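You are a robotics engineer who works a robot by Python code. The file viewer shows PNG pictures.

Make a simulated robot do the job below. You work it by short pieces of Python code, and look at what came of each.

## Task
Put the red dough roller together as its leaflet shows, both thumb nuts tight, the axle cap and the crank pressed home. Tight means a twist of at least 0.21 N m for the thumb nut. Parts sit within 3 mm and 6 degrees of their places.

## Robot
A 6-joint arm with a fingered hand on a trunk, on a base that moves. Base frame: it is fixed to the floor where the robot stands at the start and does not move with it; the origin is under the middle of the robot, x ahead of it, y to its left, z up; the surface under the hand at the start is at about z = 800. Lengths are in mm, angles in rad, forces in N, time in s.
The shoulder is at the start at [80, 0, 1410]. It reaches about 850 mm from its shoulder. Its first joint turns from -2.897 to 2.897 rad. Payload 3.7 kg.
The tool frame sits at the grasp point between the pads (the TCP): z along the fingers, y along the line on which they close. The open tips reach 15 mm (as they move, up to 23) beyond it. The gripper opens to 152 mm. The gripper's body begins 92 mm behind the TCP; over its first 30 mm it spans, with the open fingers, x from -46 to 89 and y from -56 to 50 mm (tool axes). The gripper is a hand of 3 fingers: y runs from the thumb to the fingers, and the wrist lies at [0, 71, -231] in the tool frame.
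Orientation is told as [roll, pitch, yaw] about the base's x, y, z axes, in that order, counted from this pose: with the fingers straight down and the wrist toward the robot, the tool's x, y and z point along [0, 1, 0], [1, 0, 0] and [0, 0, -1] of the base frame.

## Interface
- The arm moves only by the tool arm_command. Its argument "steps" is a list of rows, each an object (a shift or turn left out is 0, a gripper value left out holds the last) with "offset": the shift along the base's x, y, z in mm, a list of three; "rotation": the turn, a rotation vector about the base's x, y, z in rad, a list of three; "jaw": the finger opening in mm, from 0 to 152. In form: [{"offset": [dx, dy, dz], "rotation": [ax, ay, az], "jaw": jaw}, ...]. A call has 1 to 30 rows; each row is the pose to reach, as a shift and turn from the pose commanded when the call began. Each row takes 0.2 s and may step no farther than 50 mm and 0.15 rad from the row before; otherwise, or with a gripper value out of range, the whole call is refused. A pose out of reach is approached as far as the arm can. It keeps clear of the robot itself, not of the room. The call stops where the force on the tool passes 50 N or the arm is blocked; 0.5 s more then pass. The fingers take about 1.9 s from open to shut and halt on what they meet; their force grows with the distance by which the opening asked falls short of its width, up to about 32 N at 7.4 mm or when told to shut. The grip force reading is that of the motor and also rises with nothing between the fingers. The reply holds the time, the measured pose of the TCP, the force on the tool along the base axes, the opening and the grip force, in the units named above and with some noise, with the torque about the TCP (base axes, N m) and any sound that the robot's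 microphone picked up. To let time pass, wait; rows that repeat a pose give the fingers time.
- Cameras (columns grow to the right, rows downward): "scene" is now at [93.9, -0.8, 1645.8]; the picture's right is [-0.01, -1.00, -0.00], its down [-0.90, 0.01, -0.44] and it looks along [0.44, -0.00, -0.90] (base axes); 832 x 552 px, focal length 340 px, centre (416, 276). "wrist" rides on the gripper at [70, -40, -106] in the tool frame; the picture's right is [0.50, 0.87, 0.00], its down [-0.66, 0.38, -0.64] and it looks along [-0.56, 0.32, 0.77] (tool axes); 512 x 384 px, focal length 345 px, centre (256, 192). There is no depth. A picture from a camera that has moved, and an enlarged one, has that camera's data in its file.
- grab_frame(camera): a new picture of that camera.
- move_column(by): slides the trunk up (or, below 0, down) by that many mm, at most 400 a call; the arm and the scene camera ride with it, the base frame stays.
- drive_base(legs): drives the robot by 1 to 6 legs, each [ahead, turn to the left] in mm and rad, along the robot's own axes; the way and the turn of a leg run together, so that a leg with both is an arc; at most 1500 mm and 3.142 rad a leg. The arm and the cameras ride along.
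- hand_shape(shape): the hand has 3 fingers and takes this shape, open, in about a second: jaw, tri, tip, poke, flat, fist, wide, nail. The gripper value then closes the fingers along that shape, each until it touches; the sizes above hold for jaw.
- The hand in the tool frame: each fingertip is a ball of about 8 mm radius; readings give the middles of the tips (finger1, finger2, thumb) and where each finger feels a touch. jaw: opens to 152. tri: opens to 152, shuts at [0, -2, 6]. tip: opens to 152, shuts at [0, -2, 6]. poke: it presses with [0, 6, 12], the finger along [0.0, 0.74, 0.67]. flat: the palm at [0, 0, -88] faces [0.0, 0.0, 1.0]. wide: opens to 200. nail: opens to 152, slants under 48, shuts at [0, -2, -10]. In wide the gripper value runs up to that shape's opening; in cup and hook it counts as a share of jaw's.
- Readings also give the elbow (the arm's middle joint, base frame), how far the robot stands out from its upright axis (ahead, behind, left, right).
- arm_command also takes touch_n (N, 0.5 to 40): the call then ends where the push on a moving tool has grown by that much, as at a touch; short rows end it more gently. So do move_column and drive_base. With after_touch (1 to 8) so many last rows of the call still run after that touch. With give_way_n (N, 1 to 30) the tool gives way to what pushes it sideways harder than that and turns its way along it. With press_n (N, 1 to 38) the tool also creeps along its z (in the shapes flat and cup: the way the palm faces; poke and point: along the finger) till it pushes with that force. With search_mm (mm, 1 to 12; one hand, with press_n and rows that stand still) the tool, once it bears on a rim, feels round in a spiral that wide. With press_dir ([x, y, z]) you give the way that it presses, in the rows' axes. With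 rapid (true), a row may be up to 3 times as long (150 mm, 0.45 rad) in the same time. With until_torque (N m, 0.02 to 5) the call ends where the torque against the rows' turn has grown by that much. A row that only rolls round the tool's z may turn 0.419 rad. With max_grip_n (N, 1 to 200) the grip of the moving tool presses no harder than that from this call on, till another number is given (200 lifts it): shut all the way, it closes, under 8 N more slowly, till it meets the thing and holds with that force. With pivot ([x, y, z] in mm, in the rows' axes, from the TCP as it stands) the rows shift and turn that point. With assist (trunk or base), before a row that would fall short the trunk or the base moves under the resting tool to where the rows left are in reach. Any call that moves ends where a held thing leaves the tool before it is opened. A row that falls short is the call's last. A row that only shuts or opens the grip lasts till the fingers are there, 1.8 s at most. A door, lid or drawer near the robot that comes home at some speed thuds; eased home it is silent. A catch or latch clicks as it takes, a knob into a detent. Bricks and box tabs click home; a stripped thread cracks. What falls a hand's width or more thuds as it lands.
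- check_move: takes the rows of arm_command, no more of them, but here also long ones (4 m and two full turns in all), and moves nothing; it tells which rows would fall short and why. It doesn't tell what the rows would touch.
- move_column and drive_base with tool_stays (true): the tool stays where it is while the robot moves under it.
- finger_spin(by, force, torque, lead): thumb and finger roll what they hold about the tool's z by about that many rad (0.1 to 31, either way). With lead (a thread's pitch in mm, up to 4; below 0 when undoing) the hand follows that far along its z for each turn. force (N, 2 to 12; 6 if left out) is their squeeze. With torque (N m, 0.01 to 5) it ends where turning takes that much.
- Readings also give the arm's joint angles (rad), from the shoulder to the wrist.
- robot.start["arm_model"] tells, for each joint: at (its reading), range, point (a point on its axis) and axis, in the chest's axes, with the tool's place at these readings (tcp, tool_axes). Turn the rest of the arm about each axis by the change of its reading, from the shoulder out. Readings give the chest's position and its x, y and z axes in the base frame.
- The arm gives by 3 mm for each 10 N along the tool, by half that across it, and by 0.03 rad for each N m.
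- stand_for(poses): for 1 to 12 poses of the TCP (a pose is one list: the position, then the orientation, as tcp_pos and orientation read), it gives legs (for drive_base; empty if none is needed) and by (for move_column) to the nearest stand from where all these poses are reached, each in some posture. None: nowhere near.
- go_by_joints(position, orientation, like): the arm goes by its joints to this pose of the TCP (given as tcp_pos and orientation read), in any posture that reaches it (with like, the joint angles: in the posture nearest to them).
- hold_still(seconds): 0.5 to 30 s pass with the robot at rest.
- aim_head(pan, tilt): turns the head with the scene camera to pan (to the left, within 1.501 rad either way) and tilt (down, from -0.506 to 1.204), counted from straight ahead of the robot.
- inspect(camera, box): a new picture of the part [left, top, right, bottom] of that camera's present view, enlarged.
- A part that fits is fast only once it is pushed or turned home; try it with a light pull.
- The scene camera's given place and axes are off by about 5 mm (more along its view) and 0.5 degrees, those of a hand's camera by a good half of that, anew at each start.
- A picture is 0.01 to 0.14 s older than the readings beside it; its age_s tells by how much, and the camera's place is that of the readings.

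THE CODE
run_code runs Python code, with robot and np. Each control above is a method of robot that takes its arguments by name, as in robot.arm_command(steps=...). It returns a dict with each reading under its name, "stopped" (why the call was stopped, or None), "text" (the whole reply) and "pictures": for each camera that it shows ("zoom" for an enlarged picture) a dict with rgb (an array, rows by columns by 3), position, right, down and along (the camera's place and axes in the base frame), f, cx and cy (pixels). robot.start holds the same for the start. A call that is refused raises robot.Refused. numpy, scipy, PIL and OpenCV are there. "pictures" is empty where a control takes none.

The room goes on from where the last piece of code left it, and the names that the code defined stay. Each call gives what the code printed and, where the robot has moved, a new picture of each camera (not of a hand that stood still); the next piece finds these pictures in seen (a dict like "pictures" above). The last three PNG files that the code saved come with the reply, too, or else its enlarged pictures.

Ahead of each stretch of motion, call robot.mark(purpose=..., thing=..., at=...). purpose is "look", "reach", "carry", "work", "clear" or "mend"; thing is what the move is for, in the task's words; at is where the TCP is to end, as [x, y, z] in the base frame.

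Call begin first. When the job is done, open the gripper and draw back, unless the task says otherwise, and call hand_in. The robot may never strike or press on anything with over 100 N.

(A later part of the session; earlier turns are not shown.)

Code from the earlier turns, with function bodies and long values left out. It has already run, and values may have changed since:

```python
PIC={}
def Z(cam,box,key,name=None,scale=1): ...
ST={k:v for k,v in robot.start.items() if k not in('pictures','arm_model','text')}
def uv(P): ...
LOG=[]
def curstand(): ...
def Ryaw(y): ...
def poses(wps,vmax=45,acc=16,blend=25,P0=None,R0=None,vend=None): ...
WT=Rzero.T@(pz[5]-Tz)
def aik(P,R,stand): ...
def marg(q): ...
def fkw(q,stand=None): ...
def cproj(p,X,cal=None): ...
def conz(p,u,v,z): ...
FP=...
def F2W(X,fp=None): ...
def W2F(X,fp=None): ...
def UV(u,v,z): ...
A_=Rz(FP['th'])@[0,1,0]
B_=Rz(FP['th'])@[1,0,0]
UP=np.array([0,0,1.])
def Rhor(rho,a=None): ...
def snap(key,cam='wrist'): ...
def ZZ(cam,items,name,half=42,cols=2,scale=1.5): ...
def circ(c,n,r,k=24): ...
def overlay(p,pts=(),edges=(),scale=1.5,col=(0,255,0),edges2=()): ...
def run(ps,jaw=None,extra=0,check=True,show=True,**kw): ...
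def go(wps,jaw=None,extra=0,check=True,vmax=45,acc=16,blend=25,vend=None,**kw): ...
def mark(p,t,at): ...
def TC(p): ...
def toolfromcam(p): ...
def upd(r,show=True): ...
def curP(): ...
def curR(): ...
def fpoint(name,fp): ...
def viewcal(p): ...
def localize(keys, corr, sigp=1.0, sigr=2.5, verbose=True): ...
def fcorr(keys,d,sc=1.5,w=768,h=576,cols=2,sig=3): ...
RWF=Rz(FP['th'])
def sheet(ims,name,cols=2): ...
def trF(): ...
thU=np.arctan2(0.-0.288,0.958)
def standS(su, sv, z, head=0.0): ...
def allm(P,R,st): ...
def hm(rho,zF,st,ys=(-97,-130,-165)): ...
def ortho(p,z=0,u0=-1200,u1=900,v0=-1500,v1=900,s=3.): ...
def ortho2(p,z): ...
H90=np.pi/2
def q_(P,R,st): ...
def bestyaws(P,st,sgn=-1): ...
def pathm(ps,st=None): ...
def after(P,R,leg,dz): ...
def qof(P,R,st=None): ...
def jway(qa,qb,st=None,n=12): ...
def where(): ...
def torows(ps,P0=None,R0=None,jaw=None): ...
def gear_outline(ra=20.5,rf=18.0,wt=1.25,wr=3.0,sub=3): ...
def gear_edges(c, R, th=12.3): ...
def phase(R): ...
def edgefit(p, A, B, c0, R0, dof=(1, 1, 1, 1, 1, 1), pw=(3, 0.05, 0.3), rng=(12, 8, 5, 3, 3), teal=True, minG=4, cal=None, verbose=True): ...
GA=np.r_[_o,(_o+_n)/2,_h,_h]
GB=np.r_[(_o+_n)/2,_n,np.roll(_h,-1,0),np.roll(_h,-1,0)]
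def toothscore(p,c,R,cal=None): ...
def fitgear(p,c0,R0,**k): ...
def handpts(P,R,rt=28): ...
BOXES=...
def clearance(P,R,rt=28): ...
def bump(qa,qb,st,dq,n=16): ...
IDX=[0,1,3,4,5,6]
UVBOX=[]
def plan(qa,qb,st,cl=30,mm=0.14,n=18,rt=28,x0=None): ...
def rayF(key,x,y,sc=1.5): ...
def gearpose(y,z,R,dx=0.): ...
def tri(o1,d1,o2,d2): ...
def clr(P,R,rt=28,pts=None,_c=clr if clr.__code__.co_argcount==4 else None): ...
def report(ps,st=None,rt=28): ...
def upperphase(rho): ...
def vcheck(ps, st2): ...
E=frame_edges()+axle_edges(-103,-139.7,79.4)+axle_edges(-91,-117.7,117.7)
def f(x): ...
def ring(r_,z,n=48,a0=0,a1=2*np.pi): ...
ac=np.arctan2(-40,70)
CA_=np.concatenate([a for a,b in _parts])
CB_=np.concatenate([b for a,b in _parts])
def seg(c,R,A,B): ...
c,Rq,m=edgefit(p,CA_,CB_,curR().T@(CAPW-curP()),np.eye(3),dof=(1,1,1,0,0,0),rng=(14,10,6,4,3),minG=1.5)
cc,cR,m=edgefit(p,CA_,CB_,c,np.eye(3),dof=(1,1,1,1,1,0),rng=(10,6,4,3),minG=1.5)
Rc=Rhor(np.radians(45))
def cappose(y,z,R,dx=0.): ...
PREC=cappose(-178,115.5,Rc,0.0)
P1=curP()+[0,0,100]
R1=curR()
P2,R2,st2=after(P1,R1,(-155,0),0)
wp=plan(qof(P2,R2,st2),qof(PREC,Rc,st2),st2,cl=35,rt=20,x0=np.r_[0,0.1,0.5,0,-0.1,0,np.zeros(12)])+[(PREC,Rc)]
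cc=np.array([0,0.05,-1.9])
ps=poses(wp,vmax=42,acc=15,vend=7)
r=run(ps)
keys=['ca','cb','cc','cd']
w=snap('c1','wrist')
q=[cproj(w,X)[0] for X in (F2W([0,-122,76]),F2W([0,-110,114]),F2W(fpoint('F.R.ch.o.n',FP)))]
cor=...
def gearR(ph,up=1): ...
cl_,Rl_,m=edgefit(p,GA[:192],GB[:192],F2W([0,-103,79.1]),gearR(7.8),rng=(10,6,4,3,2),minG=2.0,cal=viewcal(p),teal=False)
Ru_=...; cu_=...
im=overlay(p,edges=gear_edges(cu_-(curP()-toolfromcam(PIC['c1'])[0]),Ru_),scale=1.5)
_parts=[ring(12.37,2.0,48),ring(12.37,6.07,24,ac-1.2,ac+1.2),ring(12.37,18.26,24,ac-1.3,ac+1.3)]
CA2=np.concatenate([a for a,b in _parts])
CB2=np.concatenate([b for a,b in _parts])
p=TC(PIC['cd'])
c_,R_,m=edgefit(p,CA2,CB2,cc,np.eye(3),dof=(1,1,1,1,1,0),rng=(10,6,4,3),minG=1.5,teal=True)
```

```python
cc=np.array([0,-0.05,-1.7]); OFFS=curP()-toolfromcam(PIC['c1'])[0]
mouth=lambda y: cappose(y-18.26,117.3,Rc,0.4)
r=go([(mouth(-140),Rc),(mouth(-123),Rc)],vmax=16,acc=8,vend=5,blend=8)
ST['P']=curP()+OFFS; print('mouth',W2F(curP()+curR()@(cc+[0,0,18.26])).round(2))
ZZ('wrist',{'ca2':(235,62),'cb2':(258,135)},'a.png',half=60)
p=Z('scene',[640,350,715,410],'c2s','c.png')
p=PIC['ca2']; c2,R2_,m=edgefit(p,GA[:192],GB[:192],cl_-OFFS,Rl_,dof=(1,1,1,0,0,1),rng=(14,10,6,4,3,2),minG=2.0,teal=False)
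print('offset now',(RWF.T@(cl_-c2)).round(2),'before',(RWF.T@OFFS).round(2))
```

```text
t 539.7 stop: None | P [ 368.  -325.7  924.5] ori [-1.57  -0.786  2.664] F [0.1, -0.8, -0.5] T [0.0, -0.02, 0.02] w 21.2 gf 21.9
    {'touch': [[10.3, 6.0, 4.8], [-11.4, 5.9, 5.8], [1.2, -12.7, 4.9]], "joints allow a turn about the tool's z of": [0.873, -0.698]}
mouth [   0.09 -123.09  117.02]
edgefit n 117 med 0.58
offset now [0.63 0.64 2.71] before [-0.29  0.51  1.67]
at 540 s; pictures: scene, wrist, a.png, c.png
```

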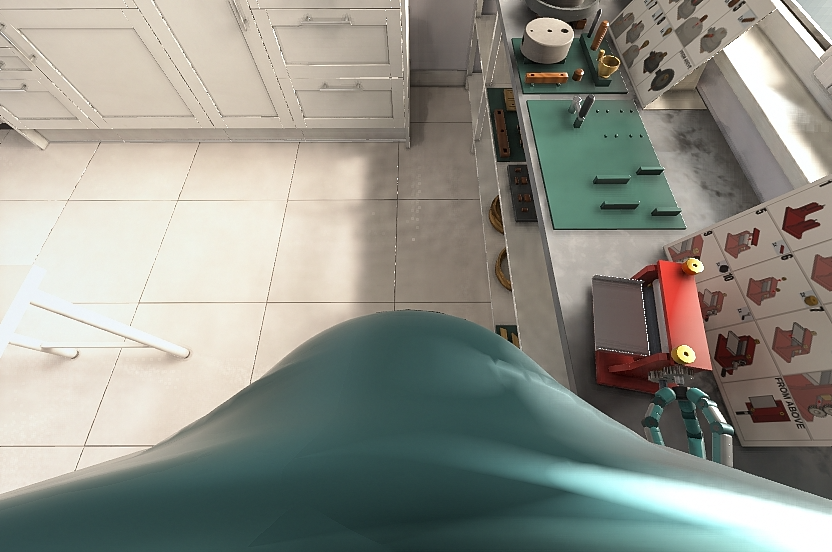

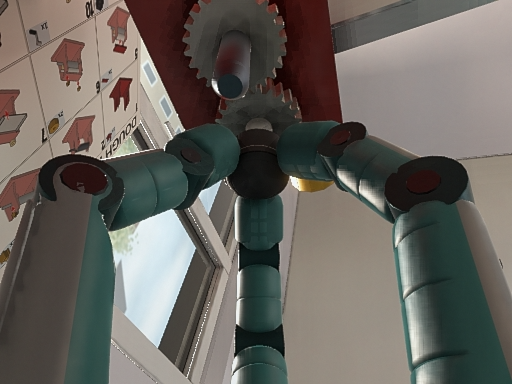

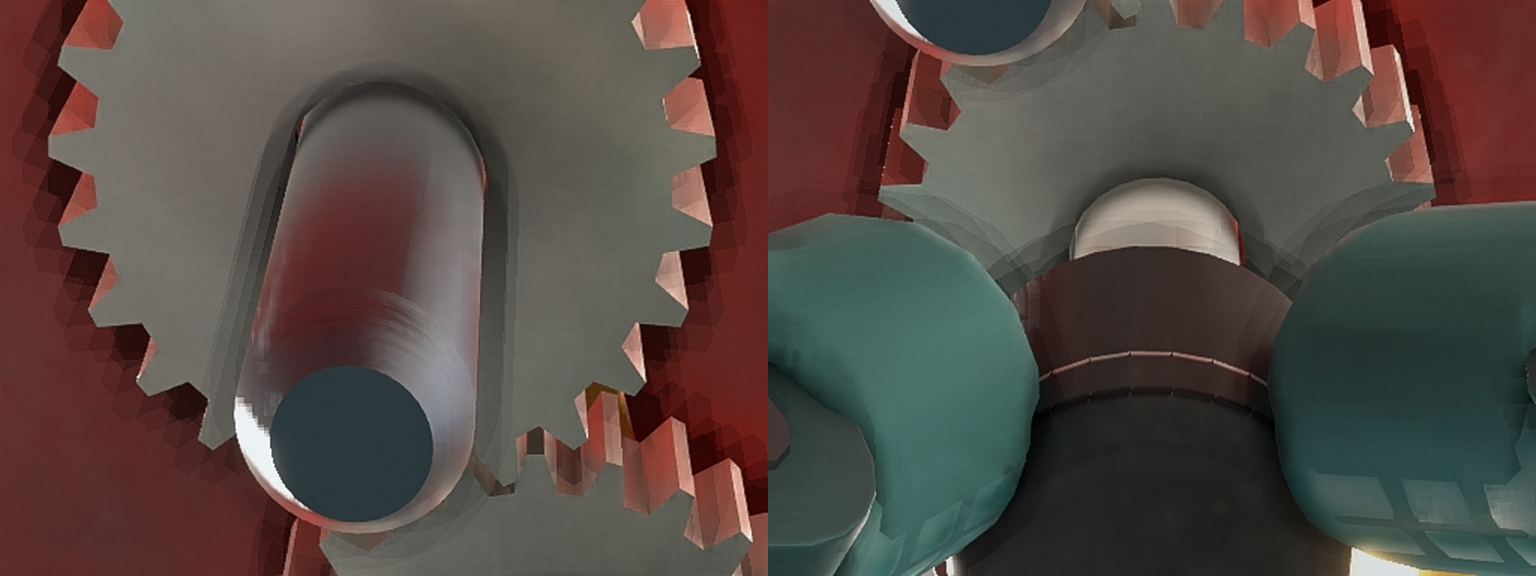

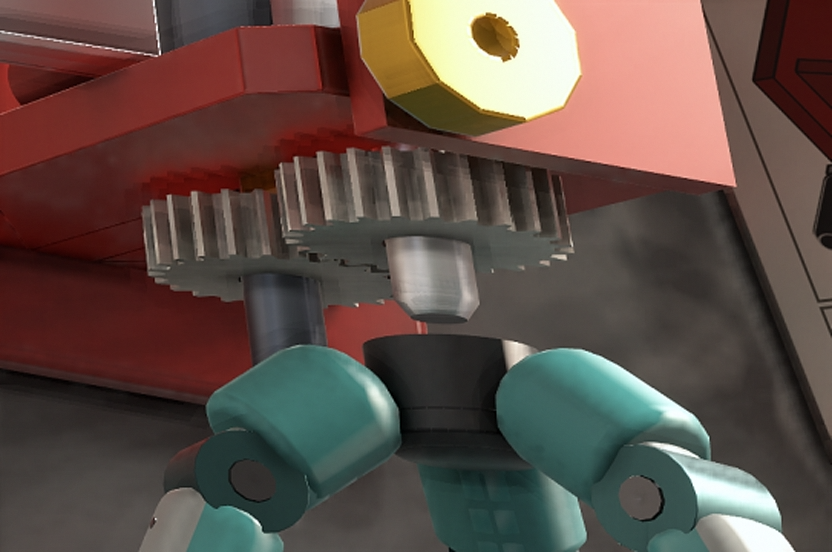

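```python
OFFS=cl_-c2; ST['P']=toolfromcam(snap('t','wrist'))[0]+OFFS
mouth=lambda y: cappose(y-18.26,117.5,Rc,0.3)
def mF(): return W2F(toolfromcam(snap('t','wrist'))[0]+OFFS+curR()@(cc+[0,0,18.26])).round(2)
print(mF())
mark('work','axle cap',mouth(-105))
ps=[(mouth(y),Rc) for y in (-121,-118.5,-116,-113.5,-111,-109,-107,-105,-103.5,-102)]
r=run(ps,touch_n=6); print(r['text'][-400:])
print('mouth',mF(),'force F',(RWF.T@np.array(r['contact_force'])).round(1))
p=Z('scene',[640,350,715,410],'c3s','c.png')
```

```text
[   1.01 -122.95  118.05]
t 542.2 stop: None | P [ 376.2 -309.2  924.2] ori [-1.57  -0.785  2.663] F [-2.0, -2.6, -0.8] T [0.01, 0.02, 0.02] w 21.9 gf 21.4
    {'touch': [[10.3, 6.2, 5.2], [-11.1, 6.7, 5.6], [-0.2, -13.4, 5.3]], "joints allow a turn about the tool's z of": [1.047, -0.698]}
.007, -1.405, -2.059]
elbow: [18.7, -332.3, 932.1]
joints allow a turn about the tool's z of: [1.047, -0.698]
trunk travel left (down, up): [-621.0, 219.0]
robot x, y, heading: [-82.7, -347.5, 1.272]
stands out: [268.0, 268.0, 304.0, 471.0]
chest position: [-81.2, -349.2, 1261.0]
chest axes: [[0.2922, 0.9564, 0.0006], [-0.9564, 0.2922, 0.0], [-0.0002, -0.0006, 1.0]]
head pan, tilt: [-0.009, 1.114]
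mouth [   0.67 -104.6   117.77] force F [-0.6 -3.2 -0.8]
at 542 s; pictures: scene, wrist, c.png
```

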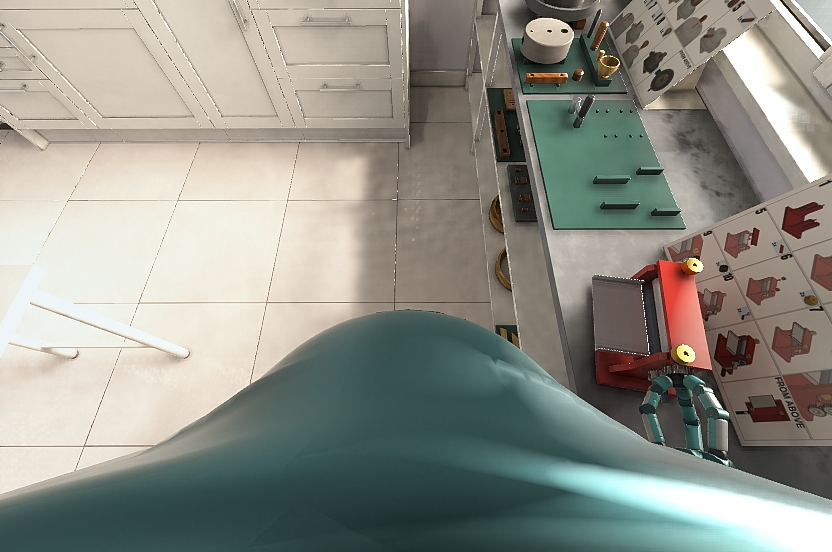

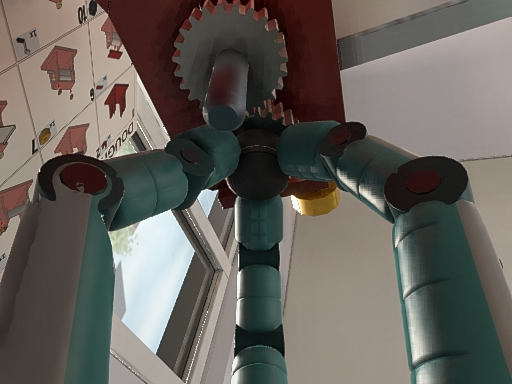

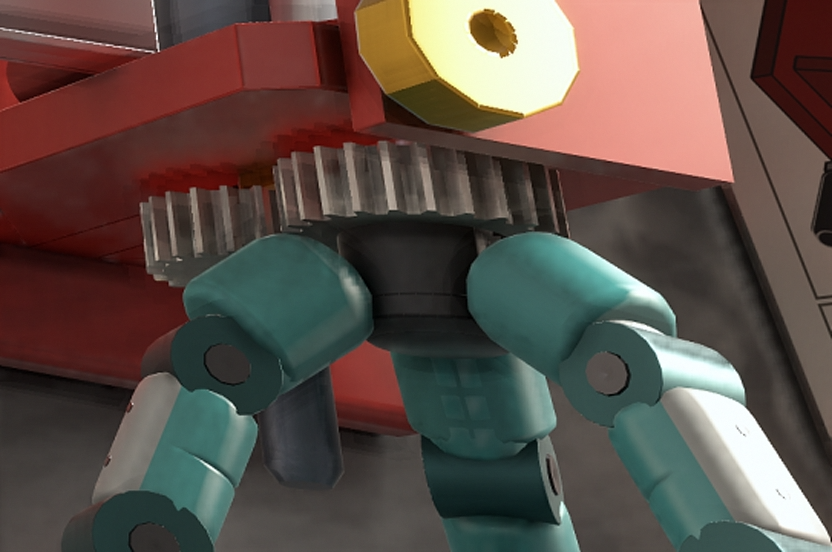

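```python
P0=curP(); R_=curR()
rows=[{'offset':[float(x) for x in A_*d]} for d in (1,2,3,4,4.5,4.5,4.5)]
r=upd(robot.arm_command(steps=rows,touch_n=18,max_grip_n=30))
print([l for l in r['text'].split('\n') if 'sound' in l or 'click' in l or 'mean' in l])
print('mouth',mF(),'force F',(RWF.T@np.array(r['contact_force'])).round(1),ST['fingertips'])
p=Z('scene',[640,350,715,410],'c4s','c.png')
ZZ('wrist',{'ca4':(235,62),'cb4':(258,155)},'a.png',half=60)
```

```text
t 544.1 stop: None | P [ 378.  -308.7  923.1] ori [-1.569 -0.785  2.66 ] F [-4.3, -7.7, -0.6] T [0.02, -0.02, 0.0] w 22.1 gf 30.2
    {'mean force': [-4.25, -7.9, -0.08], 'touch': [[10.6, 5.8, 5.5], [-10.8, 6.1, 5.1], [0.2, -12.7, 5.0]], "joints allow a turn about the tool's z of": [1.047, -0.698]}
['mean force: [-4.25, -7.9, -0.08]']
mouth [   2.1  -103.25  116.7 ] force F [-0.3 -8.8 -0.6] [[14.6, 7.8, 5.0], [-14.5, 9.0, 5.4], [-0.1, -17.3, 4.9]]
at 544 s; pictures: scene, wrist, c.png, a.png
```

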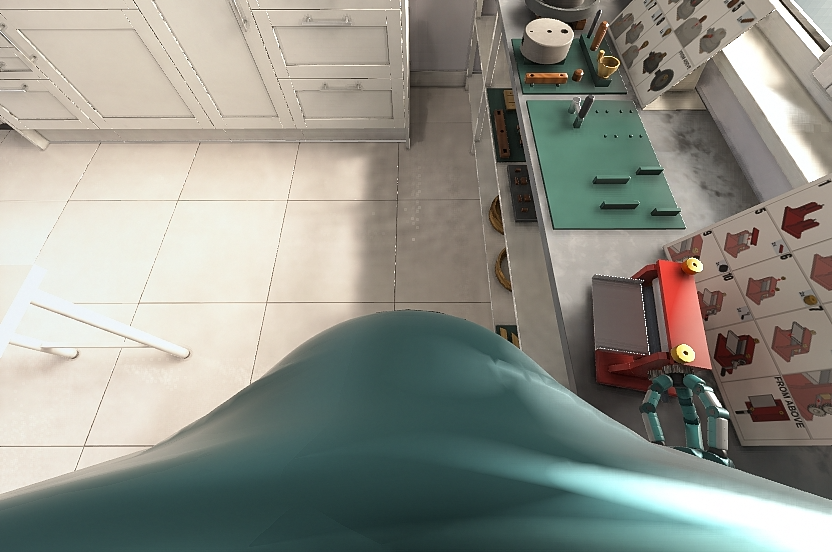

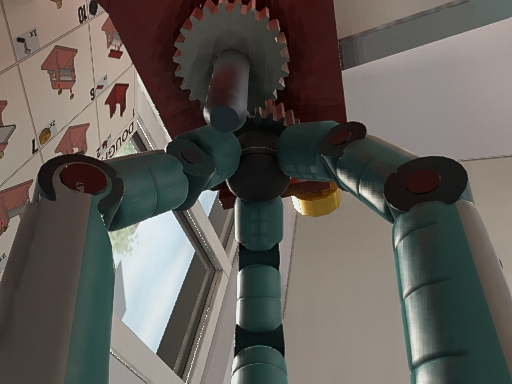

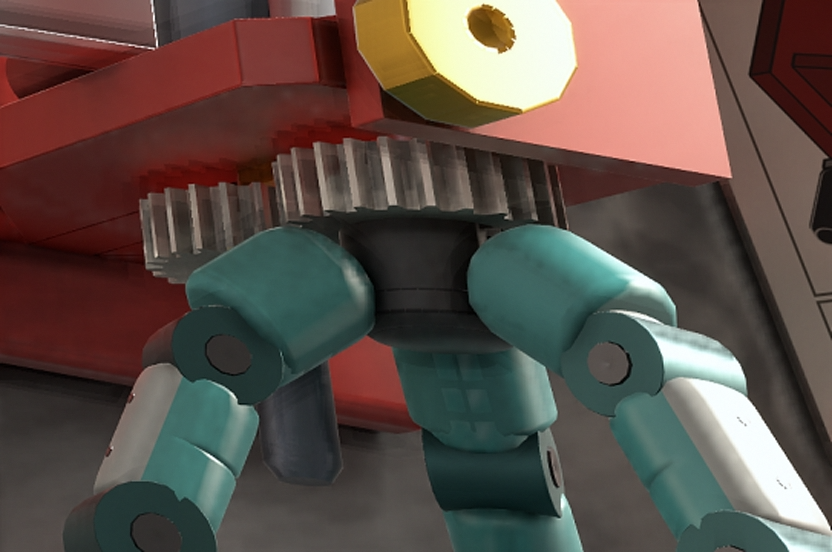

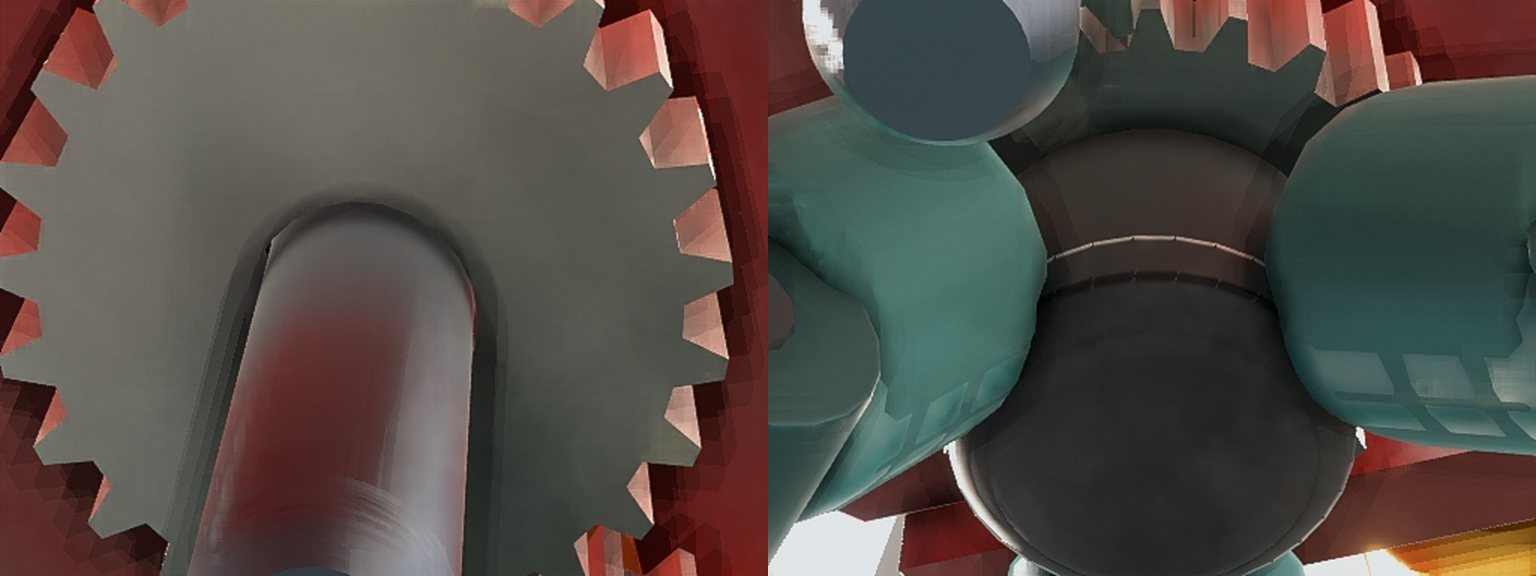

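```python
import cv2
def shift(a,b,box):
    x0,y0,x1,y1=box; ga=cv2.cvtColor(a['rgb'],cv2.COLOR_RGB2GRAY).astype(np.float32); gb=cv2.cvtColor(b['rgb'],cv2.COLOR_RGB2GRAY).astype(np.float32)
    t=ga[y0:y1,x0:x1]; m=cv2.matchTemplate(gb,t,cv2.TM_CCOEFF_NORMED); j,i=np.unravel_index(m.argmax(),m.shape)
    def sub(a,b,c): return 0.5*(a-c)/(a-2*b+c)
    dx=sub(*m[j,i-1:i+2]) if 0<i<m.shape[1]-1 else 0; dy=sub(*m[j-1:j+2,i]) if 0<j<m.shape[0]-1 else 0
    return np.round([i+dx-x0,j+dy-y0],1)
for k in ('c3s','c4s'):
    print(k,'nut',shift(PIC['c2s'],PIC[k],(380,25,560,125)),'plate corner',shift(PIC['c2s'],PIC[k],(180,20,330,110)),'leaflet',shift(PIC['c2s'],PIC[k],(745,20,815,140)),'gear up',shift(PIC['c2s'],PIC[k],(285,150,540,215)))
print([l for e in LOG[-400:] for l in (e['text'].split('\n') if isinstance(e,dict) and 'text' in e else []) if 'sound' in l.lower() or 'click' in l.lower()][-10:])
print(type(LOG[-1]), list(LOG[-1].keys()) if isinstance(LOG[-1],dict) else LOG[-1])
```

```text
c3s nut [-1.8 -4.2] plate corner [-1.6 -4.2] leaflet [-1.9 -3. ] gear up [-2.8 -4.9]
c4s nut [-4.  -8.8] plate corner [-2.9 -8.1] leaflet [-3.3 -5. ] gear up [-3.1 -8.7]
[]
<class 'dict'> ['stopped', 'text', 'time_s', 'tcp_pos', 'orientation', 'contact_force', 'mean force', 'wrist_torque', 'gripper_width', 'grip_force', 'shape', 'fingertips', 'touch', 'joint angles', 'elbow', "joints allow a turn about the tool's z of", 'trunk travel left (down, up)', 'robot x, y, heading', 'stands out', 'chest position', 'chest axes', 'head pan, tilt']
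at 544 s; pictures: none, as the robot has not moved
```

```python
rows=[{'offset':[float(x) for x in A_*d]} for d in (1.2,2.4,3.6,4.8,4.8,4.8)]
r=upd(robot.arm_command(steps=rows,touch_n=10))
print([l for l in r['text'].split('\n') if 'sound' in l or 'click' in l or 'mean' in l])
print('mouth',mF(),'force F',(RWF.T@np.array(r.get('mean force',r['contact_force']))).round(1),ST['fingertips'])
p=Z('scene',[640,350,715,410],'c5s','c.png')
ZZ('wrist',{'ca5':(235,62),'cb5':(258,155)},'a.png',half=60)
k='c5s'; print(k,'nut',shift(PIC['c2s'],PIC[k],(380,45,560,125)),'plate corner',shift(PIC['c2s'],PIC[k],(180,45,330,110)),'leaflet',shift(PIC['c2s'],PIC[k],(745,30,815,140)),'gear up',shift(PIC['c2s'],PIC[k],(285,150,540,215)))
```

```text
t 545.5 stop: None | P [ 377.2 -307.8  924.5] ori [-1.568 -0.785  2.656] F [-9.6, -15.6, -1.3] T [0.07, -0.01, -0.01] w 22.5 gf 29.7
    {'mean force': [-8.77, -14.95, -1.08], 'touch': [[9.9, 6.8, 5.0], [-10.9, 6.3, 5.5], [0.1, -12.0, 5.3]], "joints allow a turn about the tool's z of": [1.047, -0.698], 'heard': 'snap'}
['mean force: [-8.77, -14.95, -1.08]']
mouth [   1.03 -102.9   118.08] force F [ -0.9 -17.3  -1.1] [[14.6, 7.8, 5.0], [-14.5, 9.0, 5.4], [-0.1, -17.3, 4.9]]
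c5s nut [ -7.9 -18.2] plate corner [ -6.5 -16.5] leaflet [ -7.7 -12.2] gear up [ -6.3 -17.4]
at 546 s; pictures: scene, wrist, c.png, a.png
```

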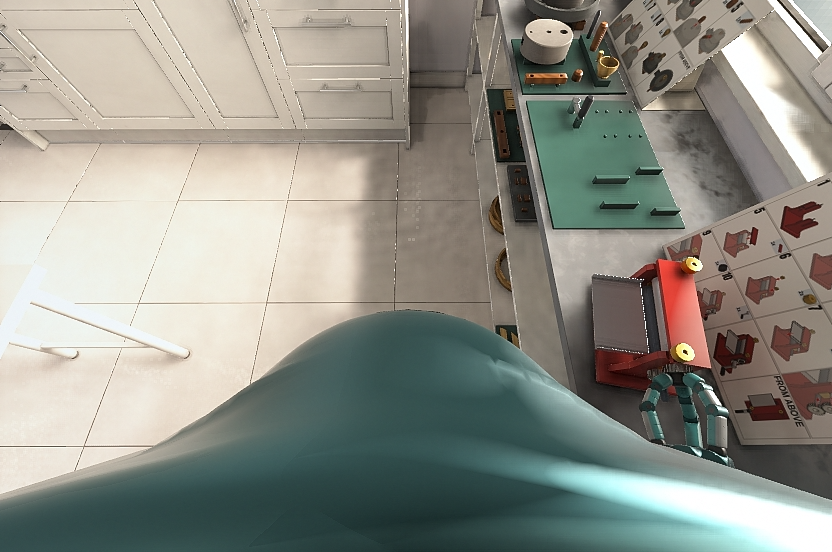

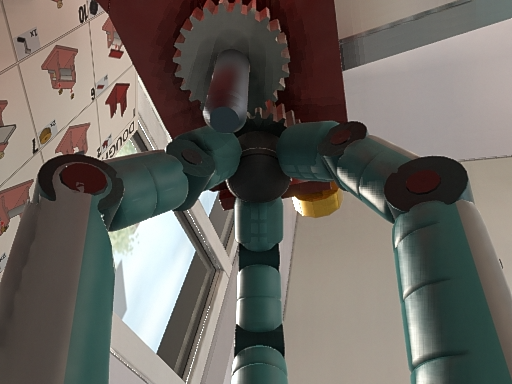

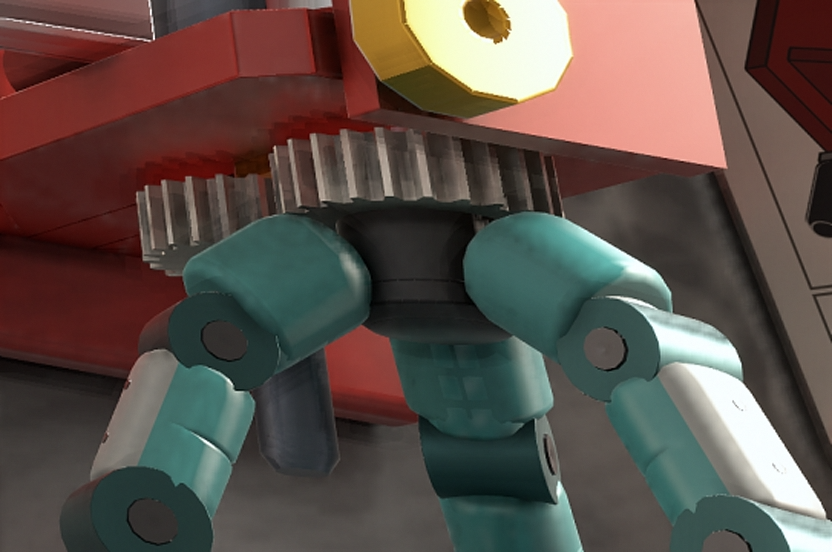

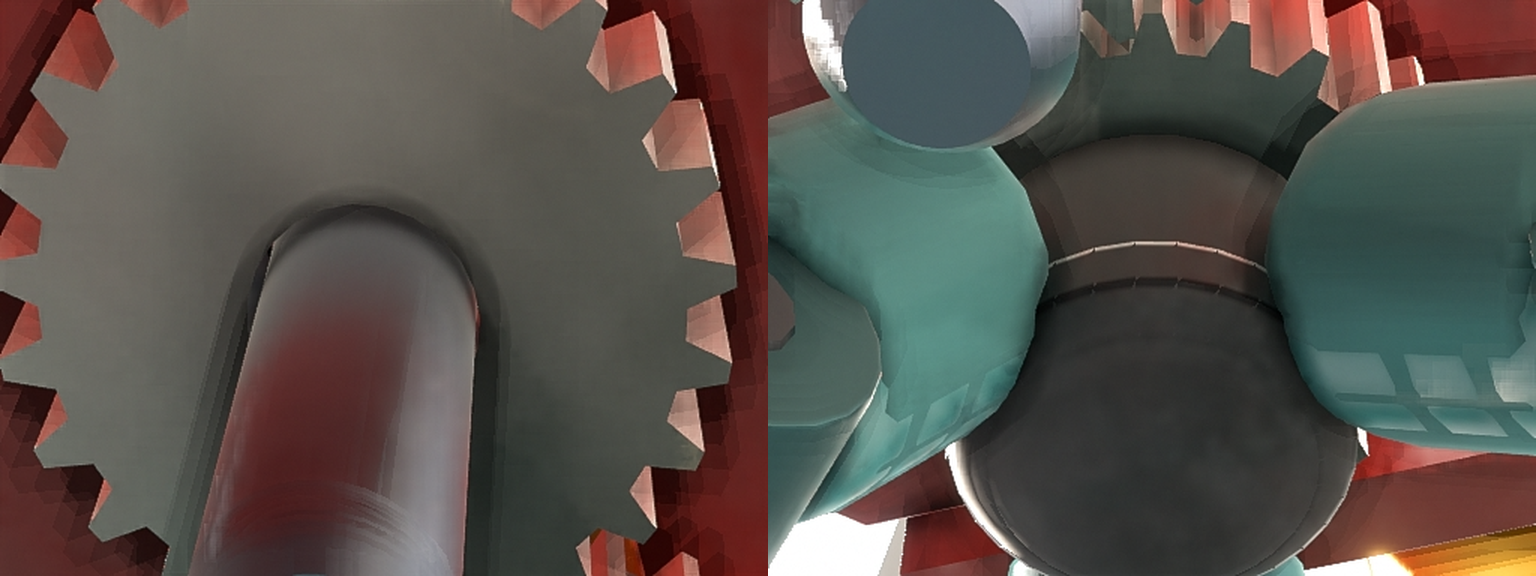

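```python
print([(e['time_s'],e['heard']) for e in LOG if 'heard' in e])
rows=[{'offset':[float(x) for x in -A_*d]} for d in (5,10,13,15,15,15)]
r=upd(robot.arm_command(steps=rows))
print('mouth',mF(),'force F',(RWF.T@np.array(r.get('mean force',r['contact_force']))).round(1))
p=Z('scene',[640,350,715,410],'c6s','c.png')
```

```text
[(545.5, 'snap')]
t 546.8 stop: None | P [ 374.6 -311.4  923.4] ori [-1.569 -0.786  2.663] F [1.6, 1.9, -1.2] T [0.0, 0.01, -0.01] w 22.5 gf 29.8
    {'mean force': [0.76, 1.3, -0.87], 'touch': [[10.4, 6.4, 5.1], [-10.3, 5.6, 4.7], [0.5, -13.5, 5.4]], "joints allow a turn about the tool's z of": [0.873, -0.698]}
mouth [   0.27 -107.29  116.98] force F [ 0.1  1.5 -0.9]
at 547 s; pictures: scene, wrist, c.png
```

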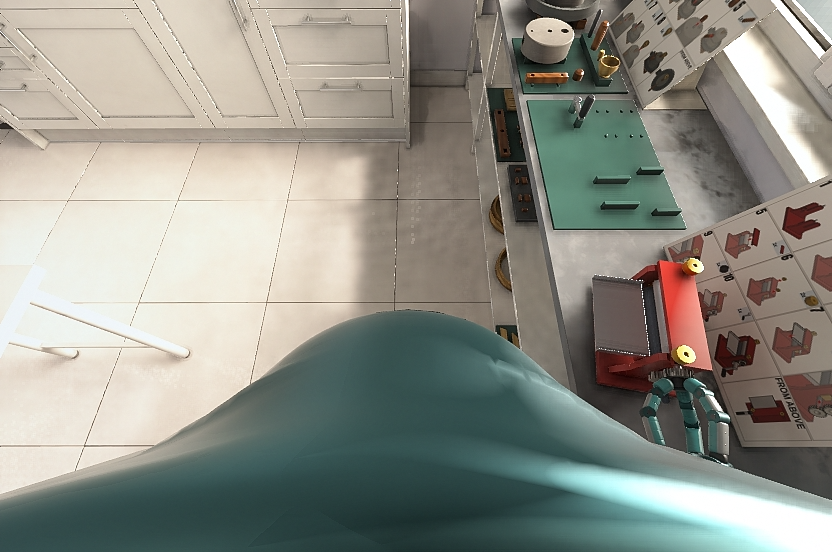

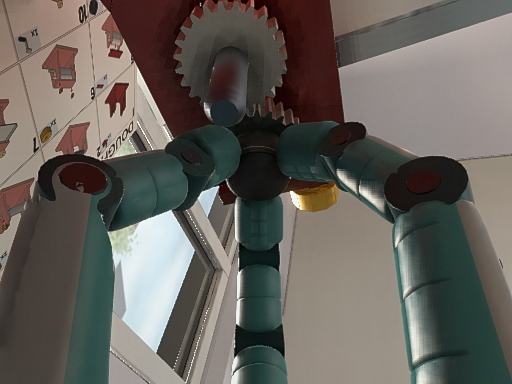

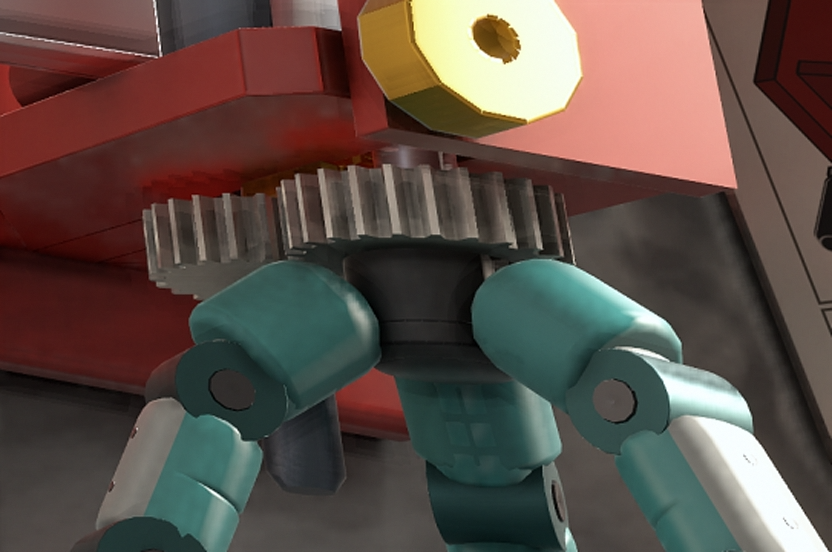

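```python
k='c6s'; n_=shift(PIC['c2s'],PIC[k],(380,45,560,125)); g_=shift(PIC['c2s'],PIC[k],(285,165,540,215)); l_=shift(PIC['c2s'],PIC[k],(150,200,265,255)); print(n_,g_,l_)
pp=cproj(PIC[k],np.array([F2W([0,-100,135]),F2W([0,-101,135])])); print('px per mm',pp[1]-pp[0])
dback=float((g_-n_)[1]/(pp[1]-pp[0])[1]); print('drawn out by',dback)
```

```text
[1.2 1.8] [0.  9.8] [1.  0.4]
px per mm [0.938 5.855]
drawn out by 1.3664020183745162
at 547 s; pictures: none, as the robot has not moved
```

```python
rows=[{'offset':[float(x) for x in A_*d]} for d in (2,3.8,5,5)]
r=upd(robot.arm_command(steps=rows))
print('mouth',mF(),'force F',(RWF.T@np.array(r.get('mean force',r['contact_force']))).round(1))
p=Z('scene',[640,350,715,410],'c7s','c.png')
```

```text
t 547.7 stop: None | P [ 377.3 -309.7  923.5] ori [-1.568 -0.787  2.662] F [-0.9, -1.8, -0.3] T [0.05, -0.04, 0.02] w 22.5 gf 30.0
    {'touch': [[9.8, 6.0, 4.9], [-10.6, 5.5, 5.0], [-0.1, -12.5, 4.8]], "joints allow a turn about the tool's z of": [1.047, -0.698]}
mouth [   1.95 -104.51  117.02] force F [ 0.  -2.  -0.3]
at 548 s; pictures: scene, wrist, c.png
```

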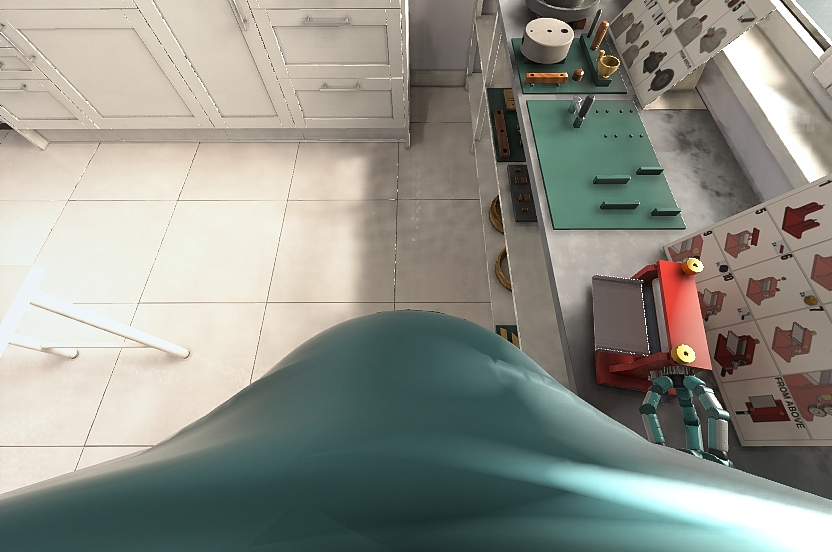

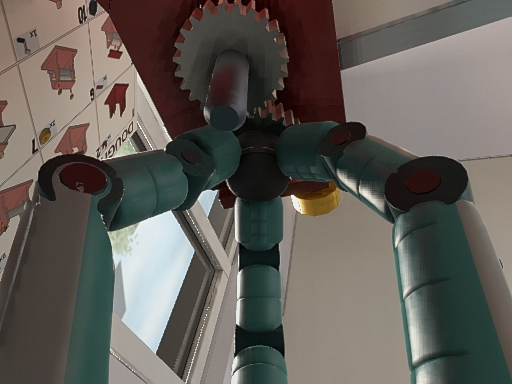

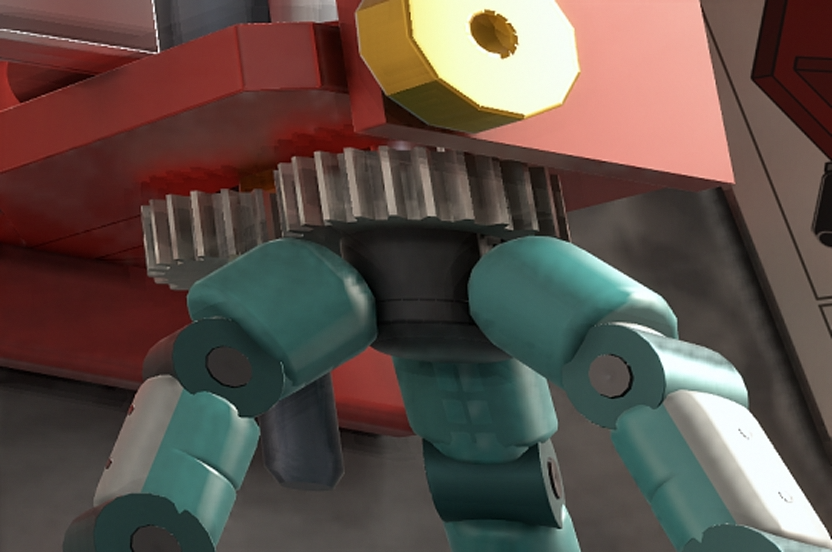

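```python
CRW=UV(489.2,605,849.9)
for sv in (380,450,520,600):
  for z in (1200,1260,1320):
    st=standS(24,sv,z,H90)
    print('pick',sv,z,[ (lambda t:None if t is None else (t[1],t[0].tolist()))(q_(CRW+[0,0,dz],Ryaw(np.radians(13.3)),st)) for dz in (-6,80)])
Rk=Rhor(np.radians(-60))
for sv in (-480,-550,-620):
  for z in (1200,1260,1320):
    st=standS(24,sv,z,H90)
    print('ins',sv,z,[ (lambda t:None if t is None else (t[1],t[0].tolist()))(q_(F2W([0,y,78]),Rk,st)) for y in (-130,-215)])
```

```text
pick 380 1200 [(-0.35, [1.11, 1.13, 0.0, 0.53, -0.06, -2.35, -0.09]), (-0.61, [1.11, 1.19, 0.0, 0.73, -0.08, -2.61, -0.12])]
pick 380 1260 [None, (-0.44, [1.11, 1.13, 0.0, 0.62, -0.07, -2.45, -0.1])]
pick 380 1320 [None, None]
pick 450 1200 [(-0.54, [1.22, 0.96, 0.0, 0.91, -0.2, -2.54, -0.3]), (-0.75, [1.22, 1.06, 0.0, 1.02, -0.31, -2.76, -0.42])]
pick 450 1260 [(-0.33, [1.22, 0.94, 0.0, 0.72, -0.16, -2.34, -0.25]), (-0.61, [1.22, 0.98, 0.0, 0.96, -0.23, -2.62, -0.33])]
pick 450 1320 [None, (-0.43, [1.22, 0.94, 0.0, 0.81, -0.18, -2.44, -0.27])]
pick 520 1200 [(-0.59, [1.35, 0.88, 0.0, 1.08, -0.38, -2.6, -0.56]), (-0.78, [1.35, 0.99, 0.0, 1.18, -0.59, -2.79, -0.79])]
pick 520 1260 [(-0.42, [1.35, 0.84, 0.0, 0.93, -0.29, -2.42, -0.45]), (-0.66, [1.35, 0.9, 0.0, 1.12, -0.43, -2.67, -0.62])]
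pick 520 1320 [(-0.18, [1.35, 0.86, 0.0, 0.66, -0.23, -2.18, -0.37]), (-0.5, [1.35, 0.85, 0.0, 1.01, -0.32, -2.51, -0.5])]
pick 600 1200 [(-0.58, [1.49, 0.83, 0.0, 1.17, -0.55, -2.58, -0.83]), (-0.74, [1.49, 0.95, 0.0, 1.27, -0.82, -2.75, -1.13])]
pick 600 1260 [(-0.41, [1.49, 0.79, 0.0, 1.04, -0.44, -2.42, -0.69]), (-0.63, [1.49, 0.86, 0.0, 1.21, -0.62, -2.64, -0.91])]
pick 600 1320 [(-0.2, [1.49, 0.78, 0.0, 0.81, -0.35, -2.21, -0.57]), (-0.49, [1.49, 0.8, 0.0, 1.1, -0.48, -2.5, -0.75])]
ins -480 1200 [(0.06, [1.47, 0.45, 0.0, 1.31, 1.29, -1.95, -0.34]), (-0.13, [1.66, 0.4, 0.0, 1.4, 1.32, -2.14, -0.36])]
ins -480 1260 [(0.13, [1.47, 0.46, 0.0, 1.06, 1.21, -1.87, -0.58]), (-0.06, [1.66, 0.4, 0.0, 1.16, 1.19, -2.07, -0.61])]
ins -480 1320 [(0.26, [1.47, 0.57, 0.0, 0.62, 1.14, -1.74, -0.89]), (0.06, [1.66, 0.48, 0.0, 0.8, 1.07, -1.94, -0.9])]
ins -550 1200 [(0.21, [1.31, 0.49, 0.0, 1.23, 1.27, -1.79, -0.32]), (0.02, [1.49, 0.4, 0.0, 1.4, 1.31, -1.98, -0.31])]
ins -550 1260 [(0.29, [1.31, 0.52, 0.0, 0.97, 1.22, -1.72, -0.56]), (0.09, [1.49, 0.4, 0.0, 1.16, 1.22, -1.91, -0.55])]
ins -550 1320 [(0.35, [1.31, 0.69, 0.0, 0.39, 1.2, -1.57, -0.94]), (0.2, [1.49, 0.47, 0.0, 0.8, 1.14, -1.8, -0.82])]
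ins -620 1200 [(0.37, [1.17, 0.58, 0.0, 1.09, 1.25, -1.64, -0.34]), (0.18, [1.33, 0.43, 0.0, 1.34, 1.28, -1.83, -0.29])]
ins -620 1260 [(0.45, [1.17, 0.62, 0.0, 0.77, 1.24, -1.55, -0.6]), (0.25, [1.33, 0.44, 0.0, 1.09, 1.23, -1.75, -0.52])]
ins -620 1320 [None, (0.36, [1.33, 0.53, 0.0, 0.69, 1.19, -1.64, -0.81])]
at 548 s; pictures: none, as the robot has not moved
```

```python
def standB(bu,bv,z,head):
    S=UV(bu,bv,0); return (S[0],S[1],thU+head,z)
Rp=Ryaw(np.radians(13.3))
for head in (90,60,30,0):
  for bu in ((22,) if head>=60 else (22,55)):
    out=[]
    for bv in range(250,1000,50):
        best=(-9,0,None)
        for z in range(1260,1480,20):
            st=standB(bu,bv,z,np.radians(head)); m=[]
            for dz in (-6,45):
                s=aik(CRW+[0,0,dz],Rp,st); m.append(marg(s[0]) if s else -9)
            if min(m)>best[0]: best=(min(m),z,s[0] if s else None)
        if best[0]>0: out.append((bv,round(float(best[0]),2),best[1],round(float(best[2][0]),1),round(float(best[2][6]),1)))
    print(head,bu,out)
print(robot.stand_for(poses=[[*map(float,CRW+[0,0,dz]),0,0,float(np.radians(13.3))] for dz in (-6,45)])['text'])
```

```text
90 22 []
60 22 [(850, 0.02, 1300, 1.6, -1.2)]
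30 22 [(750, 0.06, 1440, 0.8, -0.9), (800, 0.02, 1400, 0.9, -1.1), (850, 0.08, 1380, 1.0, -1.1), (900, 0.05, 1320, 1.1, -1.3), (950, 0.07, 1260, 1.2, -1.4)]
30 55 [(750, 0.06, 1460, 0.9, -1.0), (800, 0.09, 1440, 1.0, -1.1), (850, 0.14, 1420, 1.1, -1.1), (900, 0.15, 1380, 1.1, -1.2), (950, 0.13, 1320, 1.2, -1.4)]
0 22 [(750, 0.03, 1460, 0.2, -0.8), (800, 0.05, 1440, 0.3, -1.0), (850, 0.09, 1420, 0.4, -1.1), (900, 0.08, 1380, 0.5, -1.2), (950, 0.11, 1340, 0.6, -1.3)]
0 55 [(800, 0.06, 1460, 0.4, -1.0), (850, 0.16, 1460, 0.5, -1.0), (900, 0.14, 1420, 0.6, -1.2), (950, 0.15, 1380, 0.6, -1.3)]
legs: None
by: None
at 548 s; pictures: scene, wrist
```

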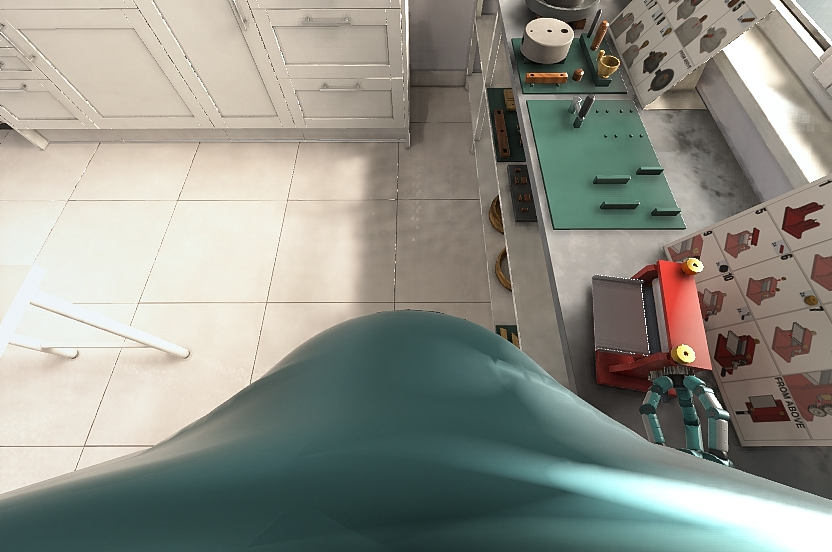

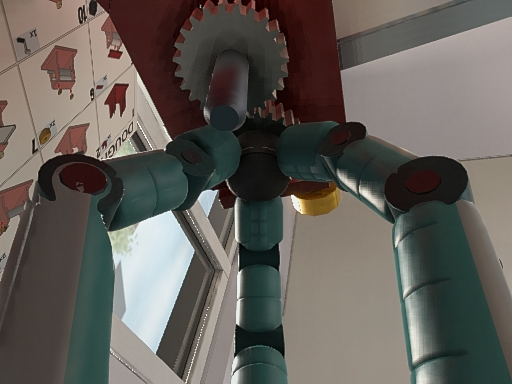

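```python
Rx=Rhor(np.pi)
for sv in (-350,-450,-550,-650,-750):
  for z in (950,1050,1150,1250):
    st=standS(24,sv,z,H90); o=[]
    for y in (-133,-215):
        s=aik(F2W([0,y,77]),Rx,st)
        if s:
            i=int(np.argmax([marg(q) for q in s])); o.append((i,round(float(marg(s[i])),2),np.round(s[i][IDX],1).tolist(),uv(fkw(s[i],st)[2][3]).round().tolist()))
        else: o.append(None)
    print(sv,z,o[0],None if o[1] is None else o[1][:2])
for sv in (200,260,320):
    print('pick',sv,[(z,q_(CRW+[0,0,-6],Ryaw(np.radians(-106.7)),standS(24,sv,z,H90))) for z in (1200,1260)])
s=PIC['rel_s']; print('table corner',[uv(conz(s,x/1.5,y/1.5,809)).round() for x,y in ((927,568),(912,442),(850,561))])
p=PIC['tr_z']; P_,R_=p['state']['P'],p['state']['R']; ax7=np.array([0,71,-85.]); ax7/=np.linalg.norm(ax7)
Ed=[]
for t in (0,30,60,90): Ed+=circ(P_+R_@(np.array([0,0,-146])+ax7*t),R_@ax7,40)
overlay(p,pts=[P_+R_@WT],edges=Ed,scale=1.2).save('a.png')
```

```text
-350 950 (0, 0.66, [1.8, 0.4, 1.9, 2.1, -1.1, 2.2], [198.0, -385.0, 656.0]) (0, 0.63)
-350 1050 (0, 0.64, [1.8, 0.3, 1.7, 2.2, -1.3, 1.9], [158.0, -377.0, 735.0]) (0, 0.55)
-350 1150 (0, 0.48, [1.8, 0.3, 1.4, 2.3, -1.5, 1.6], [146.0, -374.0, 830.0]) (0, 0.31)
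-350 1250 (0, 0.19, [1.8, 0.4, 0.8, 2.2, -1.8, 1.3], [179.0, -381.0, 946.0]) (0, 0.01)
-450 950 (0, 0.63, [1.5, 0.4, 1.9, 2.0, -0.9, 2.1], [196.0, -439.0, 654.0]) (0, 0.58)
-450 1050 (0, 0.7, [1.5, 0.3, 1.7, 2.2, -1.1, 1.8], [154.0, -442.0, 733.0]) (0, 0.66)
-450 1150 (0, 0.59, [1.5, 0.2, 1.4, 2.3, -1.3, 1.5], [141.0, -443.0, 828.0]) (0, 0.53)
-450 1250 (0, 0.39, [1.5, 0.3, 0.9, 2.3, -1.6, 1.1], [173.0, -441.0, 941.0]) (0, 0.25)
-550 950 (0, 0.71, [1.3, 0.5, 1.9, 1.9, -0.8, 2.0], [201.0, -492.0, 662.0]) (0, 0.57)
-550 1050 (0, 0.72, [1.3, 0.3, 1.7, 2.1, -0.9, 1.6], [164.0, -504.0, 740.0]) (0, 0.72)
-550 1150 (0, 0.54, [1.3, 0.3, 1.3, 2.3, -1.2, 1.3], [154.0, -508.0, 836.0]) (0, 0.59)
-550 1250 (0, 0.46, [1.3, 0.4, 0.7, 2.4, -1.5, 0.9], [192.0, -495.0, 956.0]) (0, 0.45)
-650 950 (0, 0.9, [1.0, 0.6, 1.7, 1.9, -0.7, 1.8], [208.0, -541.0, 682.0]) (0, 0.68)
-650 1050 (0, 0.64, [1.0, 0.5, 1.5, 2.2, -0.8, 1.4], [182.0, -557.0, 760.0]) (0, 0.73)
-650 1150 (0, 0.44, [1.0, 0.5, 1.1, 2.4, -1.1, 1.0], [180.0, -558.0, 859.0]) (0, 0.53)
-650 1250 None (0, 0.43)
-750 950 (0, 0.77, [0.9, 0.7, 1.3, 2.1, -0.6, 1.4], [217.0, -585.0, 720.0]) (0, 0.89)
-750 1050 (0, 0.46, [0.9, 0.7, 1.1, 2.4, -0.8, 1.1], [204.0, -597.0, 802.0]) (0, 0.64)
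-750 1150 (0, 0.27, [0.9, 0.8, 0.5, 2.6, -1.2, 0.7], [223.0, -581.0, 928.0]) (0, 0.42)
-750 1250 None None
pick 200 [(1200, (array([ 0.95,  1.03,  0.  ,  0.76,  0.56, -1.37,  2.2 ]), 0.64)), (1260, (array([ 0.95,  1.05,  0.  ,  0.48,  0.61, -1.15,  2.05]), 0.45))]
pick 260 [(1200, (array([ 1.04,  0.88,  0.  ,  1.08,  0.59, -1.56,  2.22]), 0.45)), (1260, (array([ 1.04,  0.84,  0.  ,  0.93,  0.6 , -1.4 ,  2.11]), 0.61))]
pick 320 [(1200, (array([ 1.14,  0.78,  0.  ,  1.28,  0.63, -1.69,  2.2 ]), 0.31)), (1260, (array([ 1.14,  0.73,  0.  ,  1.16,  0.62, -1.55,  2.1 ]), 0.46))]
table corner [array([ 338., -355.,  809.]), array([ 571., -362.,  809.]), array([ 335., -226.,  809.])]
at 548 s; pictures: a.png
```

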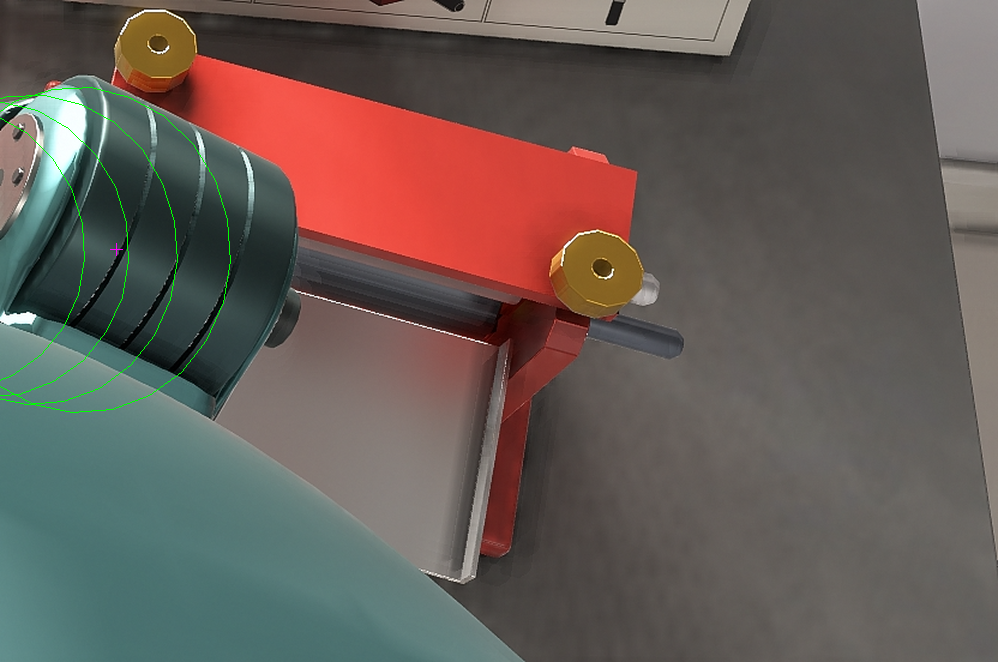

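```python
ST['P'],ST['R']=toolfromcam(snap('t','wrist'))
BOXES.append(((-13,-124,104),(13,-103,131)))
UVBOX[:]=[((600,-271,800),(900,148,1090)),((476,530,811),(502,617,906)),((640,610,800),(900,1100,1100)),((350,690,811),(660,1200,900))]
st=curstand(); DRV=536.
Rp=Ryaw(np.radians(-106.7)); HOV=CRW+[0,0,62]
_,_,st2=after(curP(),curR(),(DRV,0),0)
qh=qof(HOV,Rp,st2); print(qh.round(2),marg(qh))
Pb=curP()-A_*45; qa=qof(Pb,Rc); print(qa.round(2))
for qm in ([1.1,0.8,0,1.4,0.2,-1.7,0.3],[1.05,0.75,0,1.45,0.3,-1.75,0.3],[1.05,0.75,0,1.4,0.3,-1.8,0.3],[1.0,0.75,0,1.4,0.3,-1.8,0.0]):
    P_,R_,pts=fkw(np.array(qm),st); print(uv(P_).round(),R_[:,2].round(2),clr(P_,R_,28,pts).round())
```

```text
[ 1.03  0.87  0.    1.11  0.59 -1.58  2.24] 0.4259006073945253
[ 2.05  0.22  0.    1.63  1.05 -1.5  -2.13]
[ 629.   50. 1021.] [ 0.91  0.14 -0.39] [-21. -10. -10. -10.  -3. -14.  16.  60.   4.  53. 104. 113.  90.  87.  85.]
[ 583.   90. 1002.] [ 0.86  0.27 -0.44] [-13.   4. -10.  19.  41.  14.  38.  64.  13.  41. 116. 104.  89.  94.  82.]
[573.  85. 973.] [ 0.81  0.27 -0.52] [ -3.  13.  -4.  31.  47.  21.  30.  50.  -7.  27. 106.  95.  83.  91.  82.]
[539. 135. 981.] [ 0.74  0.48 -0.47] [ 33.  57.  25.  62.  87.  40.  56.  67.   4.  26. 118.  99.  91.  99.  85.]
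at 548 s; pictures: none, as the robot has not moved
```

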